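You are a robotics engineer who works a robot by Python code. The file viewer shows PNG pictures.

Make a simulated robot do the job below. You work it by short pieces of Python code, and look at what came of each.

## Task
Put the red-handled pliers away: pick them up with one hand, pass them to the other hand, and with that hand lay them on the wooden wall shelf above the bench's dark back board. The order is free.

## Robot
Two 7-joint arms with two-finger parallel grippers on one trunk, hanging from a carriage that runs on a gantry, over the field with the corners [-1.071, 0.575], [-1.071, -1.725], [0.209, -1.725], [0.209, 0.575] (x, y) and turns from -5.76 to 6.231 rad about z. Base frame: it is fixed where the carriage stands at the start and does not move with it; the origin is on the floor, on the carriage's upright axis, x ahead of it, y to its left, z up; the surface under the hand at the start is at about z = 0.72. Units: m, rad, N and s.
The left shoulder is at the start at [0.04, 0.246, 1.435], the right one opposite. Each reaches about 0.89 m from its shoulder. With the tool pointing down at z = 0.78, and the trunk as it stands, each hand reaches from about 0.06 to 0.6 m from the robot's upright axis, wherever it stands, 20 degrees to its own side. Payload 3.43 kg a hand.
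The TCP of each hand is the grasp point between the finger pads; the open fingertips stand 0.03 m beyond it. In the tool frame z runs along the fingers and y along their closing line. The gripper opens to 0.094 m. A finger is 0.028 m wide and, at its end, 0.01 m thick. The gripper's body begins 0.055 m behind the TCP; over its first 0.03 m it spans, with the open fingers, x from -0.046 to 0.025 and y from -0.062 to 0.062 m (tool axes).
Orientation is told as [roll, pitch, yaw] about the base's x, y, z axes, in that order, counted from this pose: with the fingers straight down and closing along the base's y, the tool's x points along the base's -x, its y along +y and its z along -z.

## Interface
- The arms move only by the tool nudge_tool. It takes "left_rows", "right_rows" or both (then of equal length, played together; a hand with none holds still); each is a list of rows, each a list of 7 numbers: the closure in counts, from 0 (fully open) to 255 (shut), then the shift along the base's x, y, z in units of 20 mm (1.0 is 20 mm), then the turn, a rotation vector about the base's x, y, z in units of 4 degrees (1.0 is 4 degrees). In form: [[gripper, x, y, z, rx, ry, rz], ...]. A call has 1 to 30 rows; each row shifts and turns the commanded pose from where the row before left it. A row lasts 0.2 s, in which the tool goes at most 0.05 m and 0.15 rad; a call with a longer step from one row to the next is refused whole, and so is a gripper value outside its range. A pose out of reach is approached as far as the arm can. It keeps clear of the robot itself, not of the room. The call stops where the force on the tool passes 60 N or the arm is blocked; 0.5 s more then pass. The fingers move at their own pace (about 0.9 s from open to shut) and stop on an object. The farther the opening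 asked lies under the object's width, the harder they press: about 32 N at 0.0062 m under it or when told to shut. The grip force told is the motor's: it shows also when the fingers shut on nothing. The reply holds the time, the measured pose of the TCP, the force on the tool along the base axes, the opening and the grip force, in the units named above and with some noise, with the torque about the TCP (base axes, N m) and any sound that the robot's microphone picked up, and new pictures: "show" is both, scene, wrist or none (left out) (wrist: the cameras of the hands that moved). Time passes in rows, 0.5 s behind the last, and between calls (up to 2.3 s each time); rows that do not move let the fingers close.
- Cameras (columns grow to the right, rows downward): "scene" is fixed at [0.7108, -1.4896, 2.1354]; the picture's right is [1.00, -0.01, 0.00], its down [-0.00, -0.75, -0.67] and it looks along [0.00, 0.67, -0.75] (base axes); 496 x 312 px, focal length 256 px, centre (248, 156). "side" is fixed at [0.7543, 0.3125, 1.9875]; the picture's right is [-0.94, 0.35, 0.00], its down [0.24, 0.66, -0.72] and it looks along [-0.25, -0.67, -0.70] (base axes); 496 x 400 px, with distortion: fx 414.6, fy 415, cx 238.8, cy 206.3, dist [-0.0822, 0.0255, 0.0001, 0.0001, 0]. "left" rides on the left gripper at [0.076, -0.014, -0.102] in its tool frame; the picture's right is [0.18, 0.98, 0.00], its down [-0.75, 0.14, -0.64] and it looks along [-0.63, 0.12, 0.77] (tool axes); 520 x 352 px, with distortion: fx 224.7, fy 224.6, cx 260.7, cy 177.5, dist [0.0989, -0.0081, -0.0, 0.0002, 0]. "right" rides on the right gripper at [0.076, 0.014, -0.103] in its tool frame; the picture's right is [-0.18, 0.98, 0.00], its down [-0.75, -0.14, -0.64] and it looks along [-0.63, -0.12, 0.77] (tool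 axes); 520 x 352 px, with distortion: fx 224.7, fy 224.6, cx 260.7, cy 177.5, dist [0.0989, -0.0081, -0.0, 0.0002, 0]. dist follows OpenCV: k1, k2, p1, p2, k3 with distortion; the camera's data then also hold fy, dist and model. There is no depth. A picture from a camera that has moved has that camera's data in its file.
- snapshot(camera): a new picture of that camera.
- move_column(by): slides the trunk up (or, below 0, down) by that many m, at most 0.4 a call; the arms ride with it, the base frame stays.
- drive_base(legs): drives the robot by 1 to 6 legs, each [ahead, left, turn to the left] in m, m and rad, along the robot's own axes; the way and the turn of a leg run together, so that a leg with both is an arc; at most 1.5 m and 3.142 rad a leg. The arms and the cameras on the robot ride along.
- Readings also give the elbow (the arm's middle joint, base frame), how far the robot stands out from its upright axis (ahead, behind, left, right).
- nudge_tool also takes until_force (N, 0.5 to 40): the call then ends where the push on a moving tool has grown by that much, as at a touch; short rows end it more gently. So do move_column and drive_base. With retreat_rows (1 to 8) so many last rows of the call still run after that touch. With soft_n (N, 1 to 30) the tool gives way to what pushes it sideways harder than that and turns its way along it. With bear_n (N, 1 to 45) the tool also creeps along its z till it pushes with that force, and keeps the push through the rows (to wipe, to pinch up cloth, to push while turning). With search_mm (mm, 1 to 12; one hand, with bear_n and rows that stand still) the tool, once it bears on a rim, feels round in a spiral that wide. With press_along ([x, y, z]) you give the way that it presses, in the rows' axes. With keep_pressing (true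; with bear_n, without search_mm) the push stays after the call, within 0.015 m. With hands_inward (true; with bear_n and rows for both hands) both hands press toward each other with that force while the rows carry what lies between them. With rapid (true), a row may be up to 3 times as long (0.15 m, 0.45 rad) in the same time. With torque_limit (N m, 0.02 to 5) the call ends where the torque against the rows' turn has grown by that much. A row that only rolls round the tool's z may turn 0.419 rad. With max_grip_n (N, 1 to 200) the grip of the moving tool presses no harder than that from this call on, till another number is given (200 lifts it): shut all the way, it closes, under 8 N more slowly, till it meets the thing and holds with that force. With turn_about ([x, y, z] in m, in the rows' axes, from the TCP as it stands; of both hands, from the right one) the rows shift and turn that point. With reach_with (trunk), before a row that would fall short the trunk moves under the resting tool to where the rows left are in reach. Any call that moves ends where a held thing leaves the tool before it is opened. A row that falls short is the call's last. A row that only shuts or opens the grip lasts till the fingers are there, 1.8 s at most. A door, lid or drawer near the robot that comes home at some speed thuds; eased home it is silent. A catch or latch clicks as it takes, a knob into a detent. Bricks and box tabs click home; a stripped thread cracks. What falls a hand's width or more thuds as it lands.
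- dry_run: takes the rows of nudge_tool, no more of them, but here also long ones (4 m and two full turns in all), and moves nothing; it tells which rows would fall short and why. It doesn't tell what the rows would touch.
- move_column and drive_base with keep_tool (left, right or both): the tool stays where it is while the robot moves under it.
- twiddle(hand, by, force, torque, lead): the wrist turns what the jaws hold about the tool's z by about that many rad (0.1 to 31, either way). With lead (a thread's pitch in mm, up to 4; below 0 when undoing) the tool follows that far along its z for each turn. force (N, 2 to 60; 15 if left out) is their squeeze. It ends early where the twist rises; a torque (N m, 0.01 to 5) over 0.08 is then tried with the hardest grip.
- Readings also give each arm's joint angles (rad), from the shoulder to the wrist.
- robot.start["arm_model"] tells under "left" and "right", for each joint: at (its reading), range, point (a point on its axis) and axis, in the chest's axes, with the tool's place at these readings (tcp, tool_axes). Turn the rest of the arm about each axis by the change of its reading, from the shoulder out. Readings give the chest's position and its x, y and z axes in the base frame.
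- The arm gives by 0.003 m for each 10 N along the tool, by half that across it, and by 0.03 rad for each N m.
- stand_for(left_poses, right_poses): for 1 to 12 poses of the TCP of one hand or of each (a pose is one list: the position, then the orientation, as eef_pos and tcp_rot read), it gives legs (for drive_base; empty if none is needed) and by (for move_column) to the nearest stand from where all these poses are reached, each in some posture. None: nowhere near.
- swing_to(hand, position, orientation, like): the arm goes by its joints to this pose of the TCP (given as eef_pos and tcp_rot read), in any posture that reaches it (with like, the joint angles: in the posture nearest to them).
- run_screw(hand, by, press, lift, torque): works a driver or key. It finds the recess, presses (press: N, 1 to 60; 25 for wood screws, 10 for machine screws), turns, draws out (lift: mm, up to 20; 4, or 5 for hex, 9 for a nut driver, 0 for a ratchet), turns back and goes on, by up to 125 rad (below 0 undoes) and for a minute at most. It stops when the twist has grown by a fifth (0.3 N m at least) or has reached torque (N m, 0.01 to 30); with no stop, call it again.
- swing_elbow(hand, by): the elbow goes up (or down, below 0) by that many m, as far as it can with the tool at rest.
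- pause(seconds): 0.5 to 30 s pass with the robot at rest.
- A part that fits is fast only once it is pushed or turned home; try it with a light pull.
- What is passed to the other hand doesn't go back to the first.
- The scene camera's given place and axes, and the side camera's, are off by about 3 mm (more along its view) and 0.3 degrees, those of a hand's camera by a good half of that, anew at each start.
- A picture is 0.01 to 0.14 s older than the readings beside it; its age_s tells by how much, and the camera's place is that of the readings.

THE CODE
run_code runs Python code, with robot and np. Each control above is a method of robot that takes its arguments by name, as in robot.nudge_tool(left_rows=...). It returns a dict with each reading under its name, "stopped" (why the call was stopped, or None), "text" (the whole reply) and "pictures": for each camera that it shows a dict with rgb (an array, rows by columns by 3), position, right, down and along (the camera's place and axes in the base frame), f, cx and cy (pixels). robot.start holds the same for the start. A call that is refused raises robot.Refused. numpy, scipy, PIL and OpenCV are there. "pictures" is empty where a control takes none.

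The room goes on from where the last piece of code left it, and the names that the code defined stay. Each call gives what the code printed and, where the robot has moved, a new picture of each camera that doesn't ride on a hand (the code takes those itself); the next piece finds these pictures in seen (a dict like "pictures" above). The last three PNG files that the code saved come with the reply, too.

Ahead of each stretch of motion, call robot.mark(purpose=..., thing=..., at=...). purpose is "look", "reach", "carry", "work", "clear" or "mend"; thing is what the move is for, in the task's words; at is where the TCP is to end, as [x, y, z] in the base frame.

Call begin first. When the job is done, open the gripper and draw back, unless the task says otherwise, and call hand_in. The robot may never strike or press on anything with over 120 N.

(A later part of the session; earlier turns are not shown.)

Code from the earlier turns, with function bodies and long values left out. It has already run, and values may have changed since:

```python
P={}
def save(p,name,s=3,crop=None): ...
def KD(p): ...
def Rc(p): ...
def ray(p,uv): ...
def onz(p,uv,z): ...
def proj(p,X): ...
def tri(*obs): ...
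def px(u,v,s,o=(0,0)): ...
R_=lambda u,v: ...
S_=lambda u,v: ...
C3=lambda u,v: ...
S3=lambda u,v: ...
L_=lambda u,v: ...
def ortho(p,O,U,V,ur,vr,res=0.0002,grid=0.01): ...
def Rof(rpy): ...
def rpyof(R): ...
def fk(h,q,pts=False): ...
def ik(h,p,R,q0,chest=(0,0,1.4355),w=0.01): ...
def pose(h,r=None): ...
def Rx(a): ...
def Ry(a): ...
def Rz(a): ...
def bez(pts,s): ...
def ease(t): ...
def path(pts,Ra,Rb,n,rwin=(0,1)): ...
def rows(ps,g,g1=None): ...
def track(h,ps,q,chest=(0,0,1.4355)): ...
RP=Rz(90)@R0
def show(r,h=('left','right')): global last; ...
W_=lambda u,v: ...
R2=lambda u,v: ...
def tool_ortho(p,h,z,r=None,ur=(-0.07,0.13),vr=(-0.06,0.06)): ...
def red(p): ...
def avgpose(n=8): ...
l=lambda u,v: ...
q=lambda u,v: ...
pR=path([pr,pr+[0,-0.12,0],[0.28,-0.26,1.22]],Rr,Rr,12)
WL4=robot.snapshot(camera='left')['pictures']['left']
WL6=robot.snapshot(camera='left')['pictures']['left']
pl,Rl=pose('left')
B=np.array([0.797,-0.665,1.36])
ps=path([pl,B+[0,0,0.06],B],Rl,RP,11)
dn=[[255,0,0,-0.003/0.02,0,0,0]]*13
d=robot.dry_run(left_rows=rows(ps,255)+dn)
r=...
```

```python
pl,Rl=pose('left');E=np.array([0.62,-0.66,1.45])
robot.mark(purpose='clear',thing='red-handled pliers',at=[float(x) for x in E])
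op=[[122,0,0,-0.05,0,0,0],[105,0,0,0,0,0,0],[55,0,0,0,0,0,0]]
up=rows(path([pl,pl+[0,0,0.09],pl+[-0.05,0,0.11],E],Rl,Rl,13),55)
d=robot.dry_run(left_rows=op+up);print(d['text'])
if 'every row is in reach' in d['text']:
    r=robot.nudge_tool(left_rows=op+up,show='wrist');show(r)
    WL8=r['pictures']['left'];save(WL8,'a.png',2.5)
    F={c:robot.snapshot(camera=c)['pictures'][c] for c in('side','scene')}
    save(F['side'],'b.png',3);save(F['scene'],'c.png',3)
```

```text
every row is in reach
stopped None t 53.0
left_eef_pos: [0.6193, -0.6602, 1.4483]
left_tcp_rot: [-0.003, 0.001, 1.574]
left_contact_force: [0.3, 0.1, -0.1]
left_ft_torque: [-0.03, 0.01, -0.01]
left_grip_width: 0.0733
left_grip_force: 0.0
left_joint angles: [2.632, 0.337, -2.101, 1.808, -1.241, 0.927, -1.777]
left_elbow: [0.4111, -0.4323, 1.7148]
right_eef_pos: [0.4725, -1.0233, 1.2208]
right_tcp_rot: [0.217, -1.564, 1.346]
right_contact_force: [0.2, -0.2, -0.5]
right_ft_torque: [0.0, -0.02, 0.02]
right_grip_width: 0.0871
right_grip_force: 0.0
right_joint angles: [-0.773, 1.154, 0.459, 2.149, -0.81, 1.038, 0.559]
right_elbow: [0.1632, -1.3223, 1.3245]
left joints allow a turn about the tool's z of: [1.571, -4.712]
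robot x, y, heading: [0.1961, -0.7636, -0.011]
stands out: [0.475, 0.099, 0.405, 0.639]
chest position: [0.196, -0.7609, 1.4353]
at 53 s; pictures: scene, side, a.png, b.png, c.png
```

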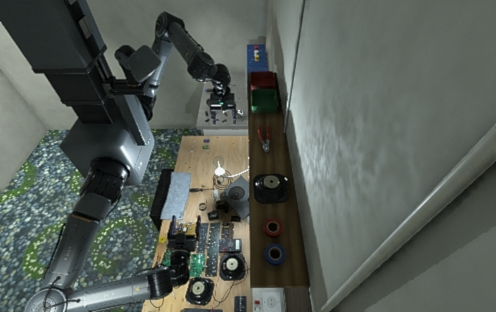

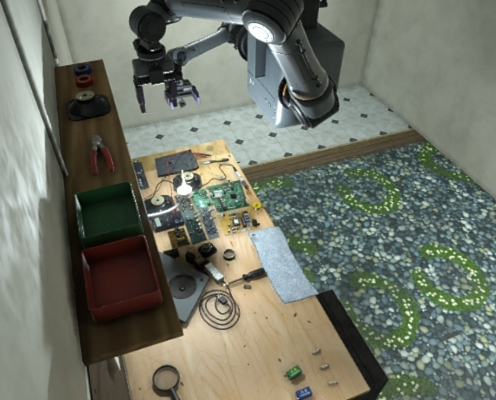

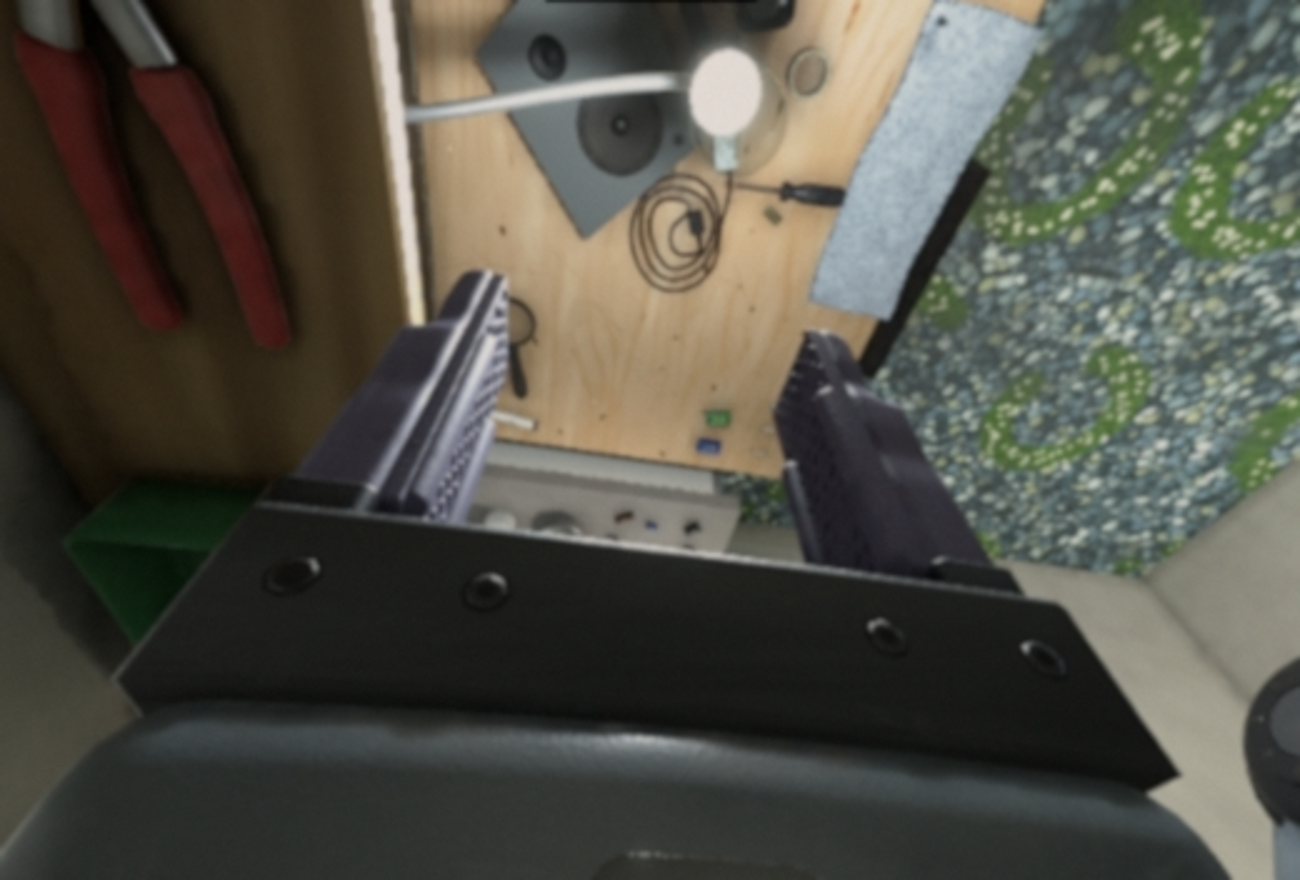

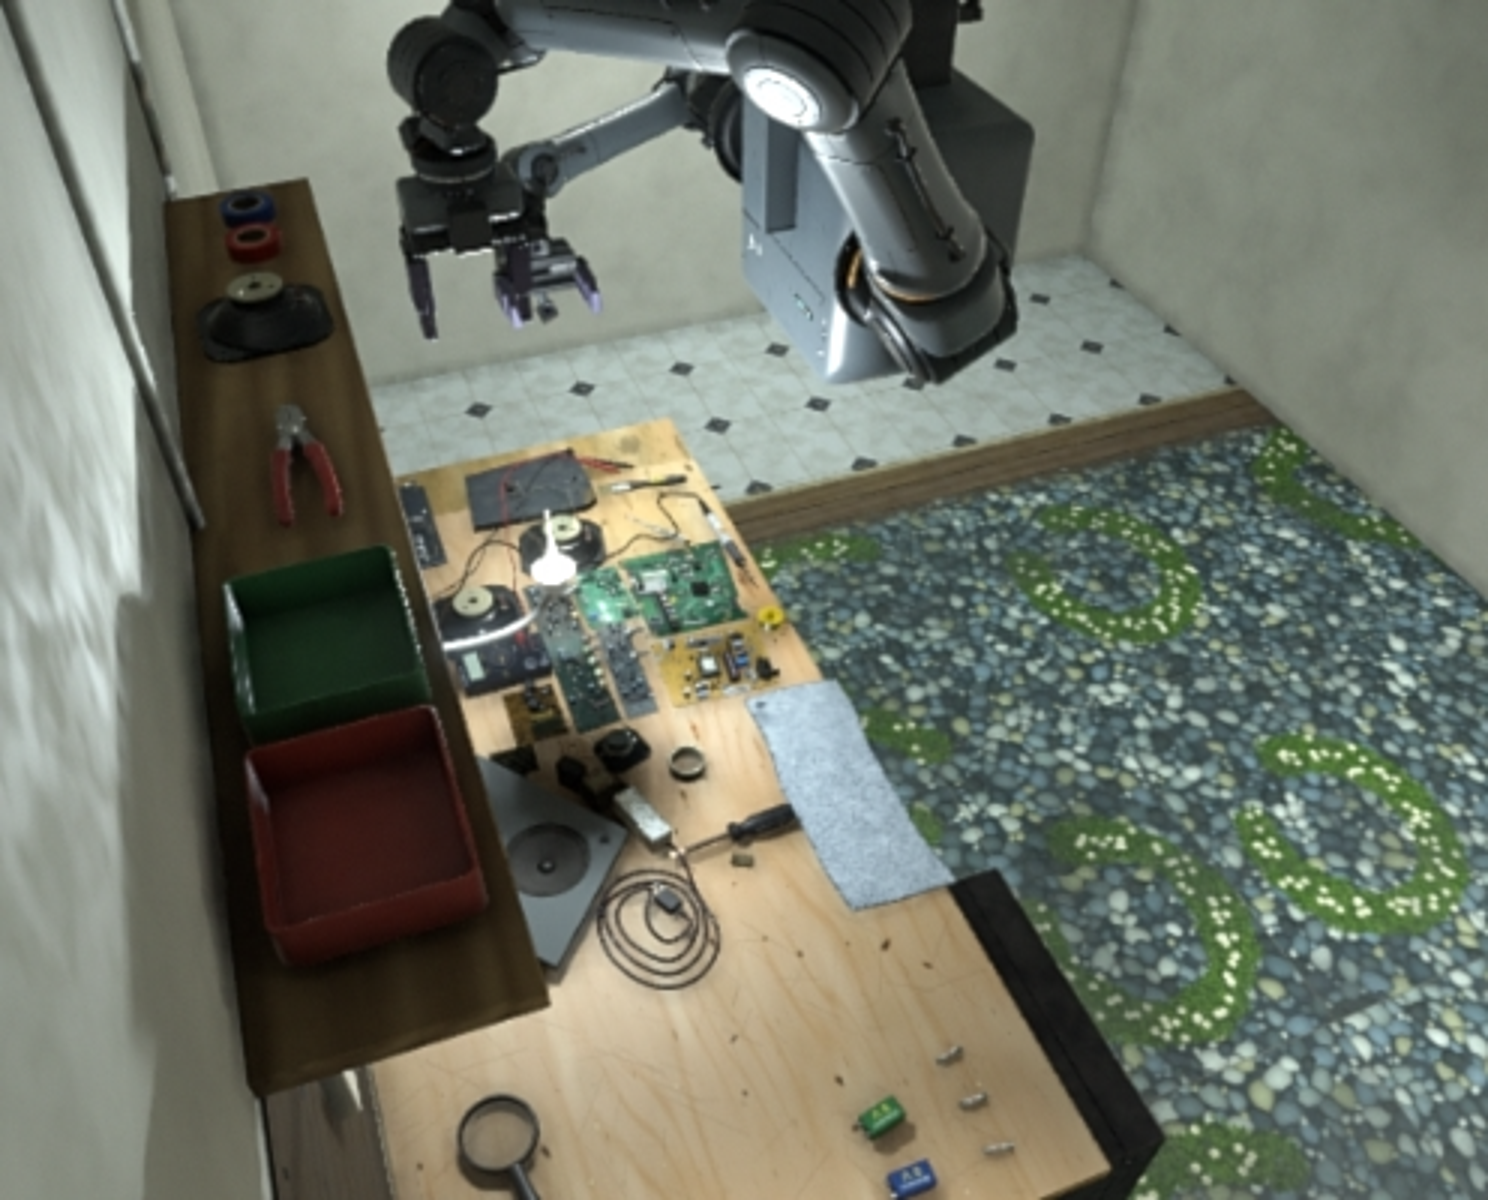

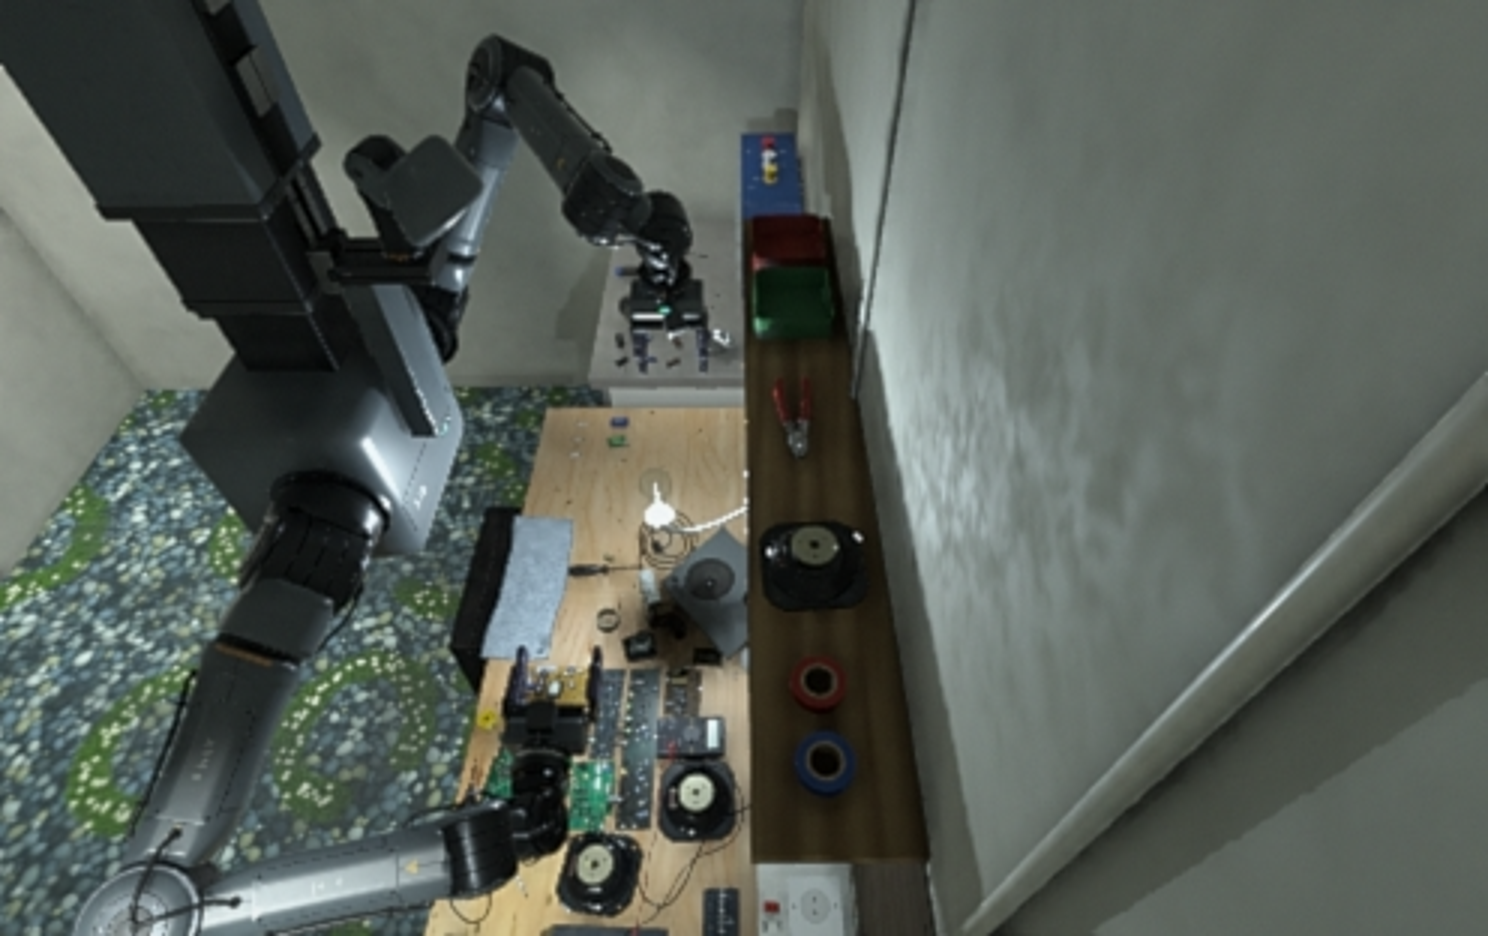

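Request:
hand_in()

```text
Handed in.
```

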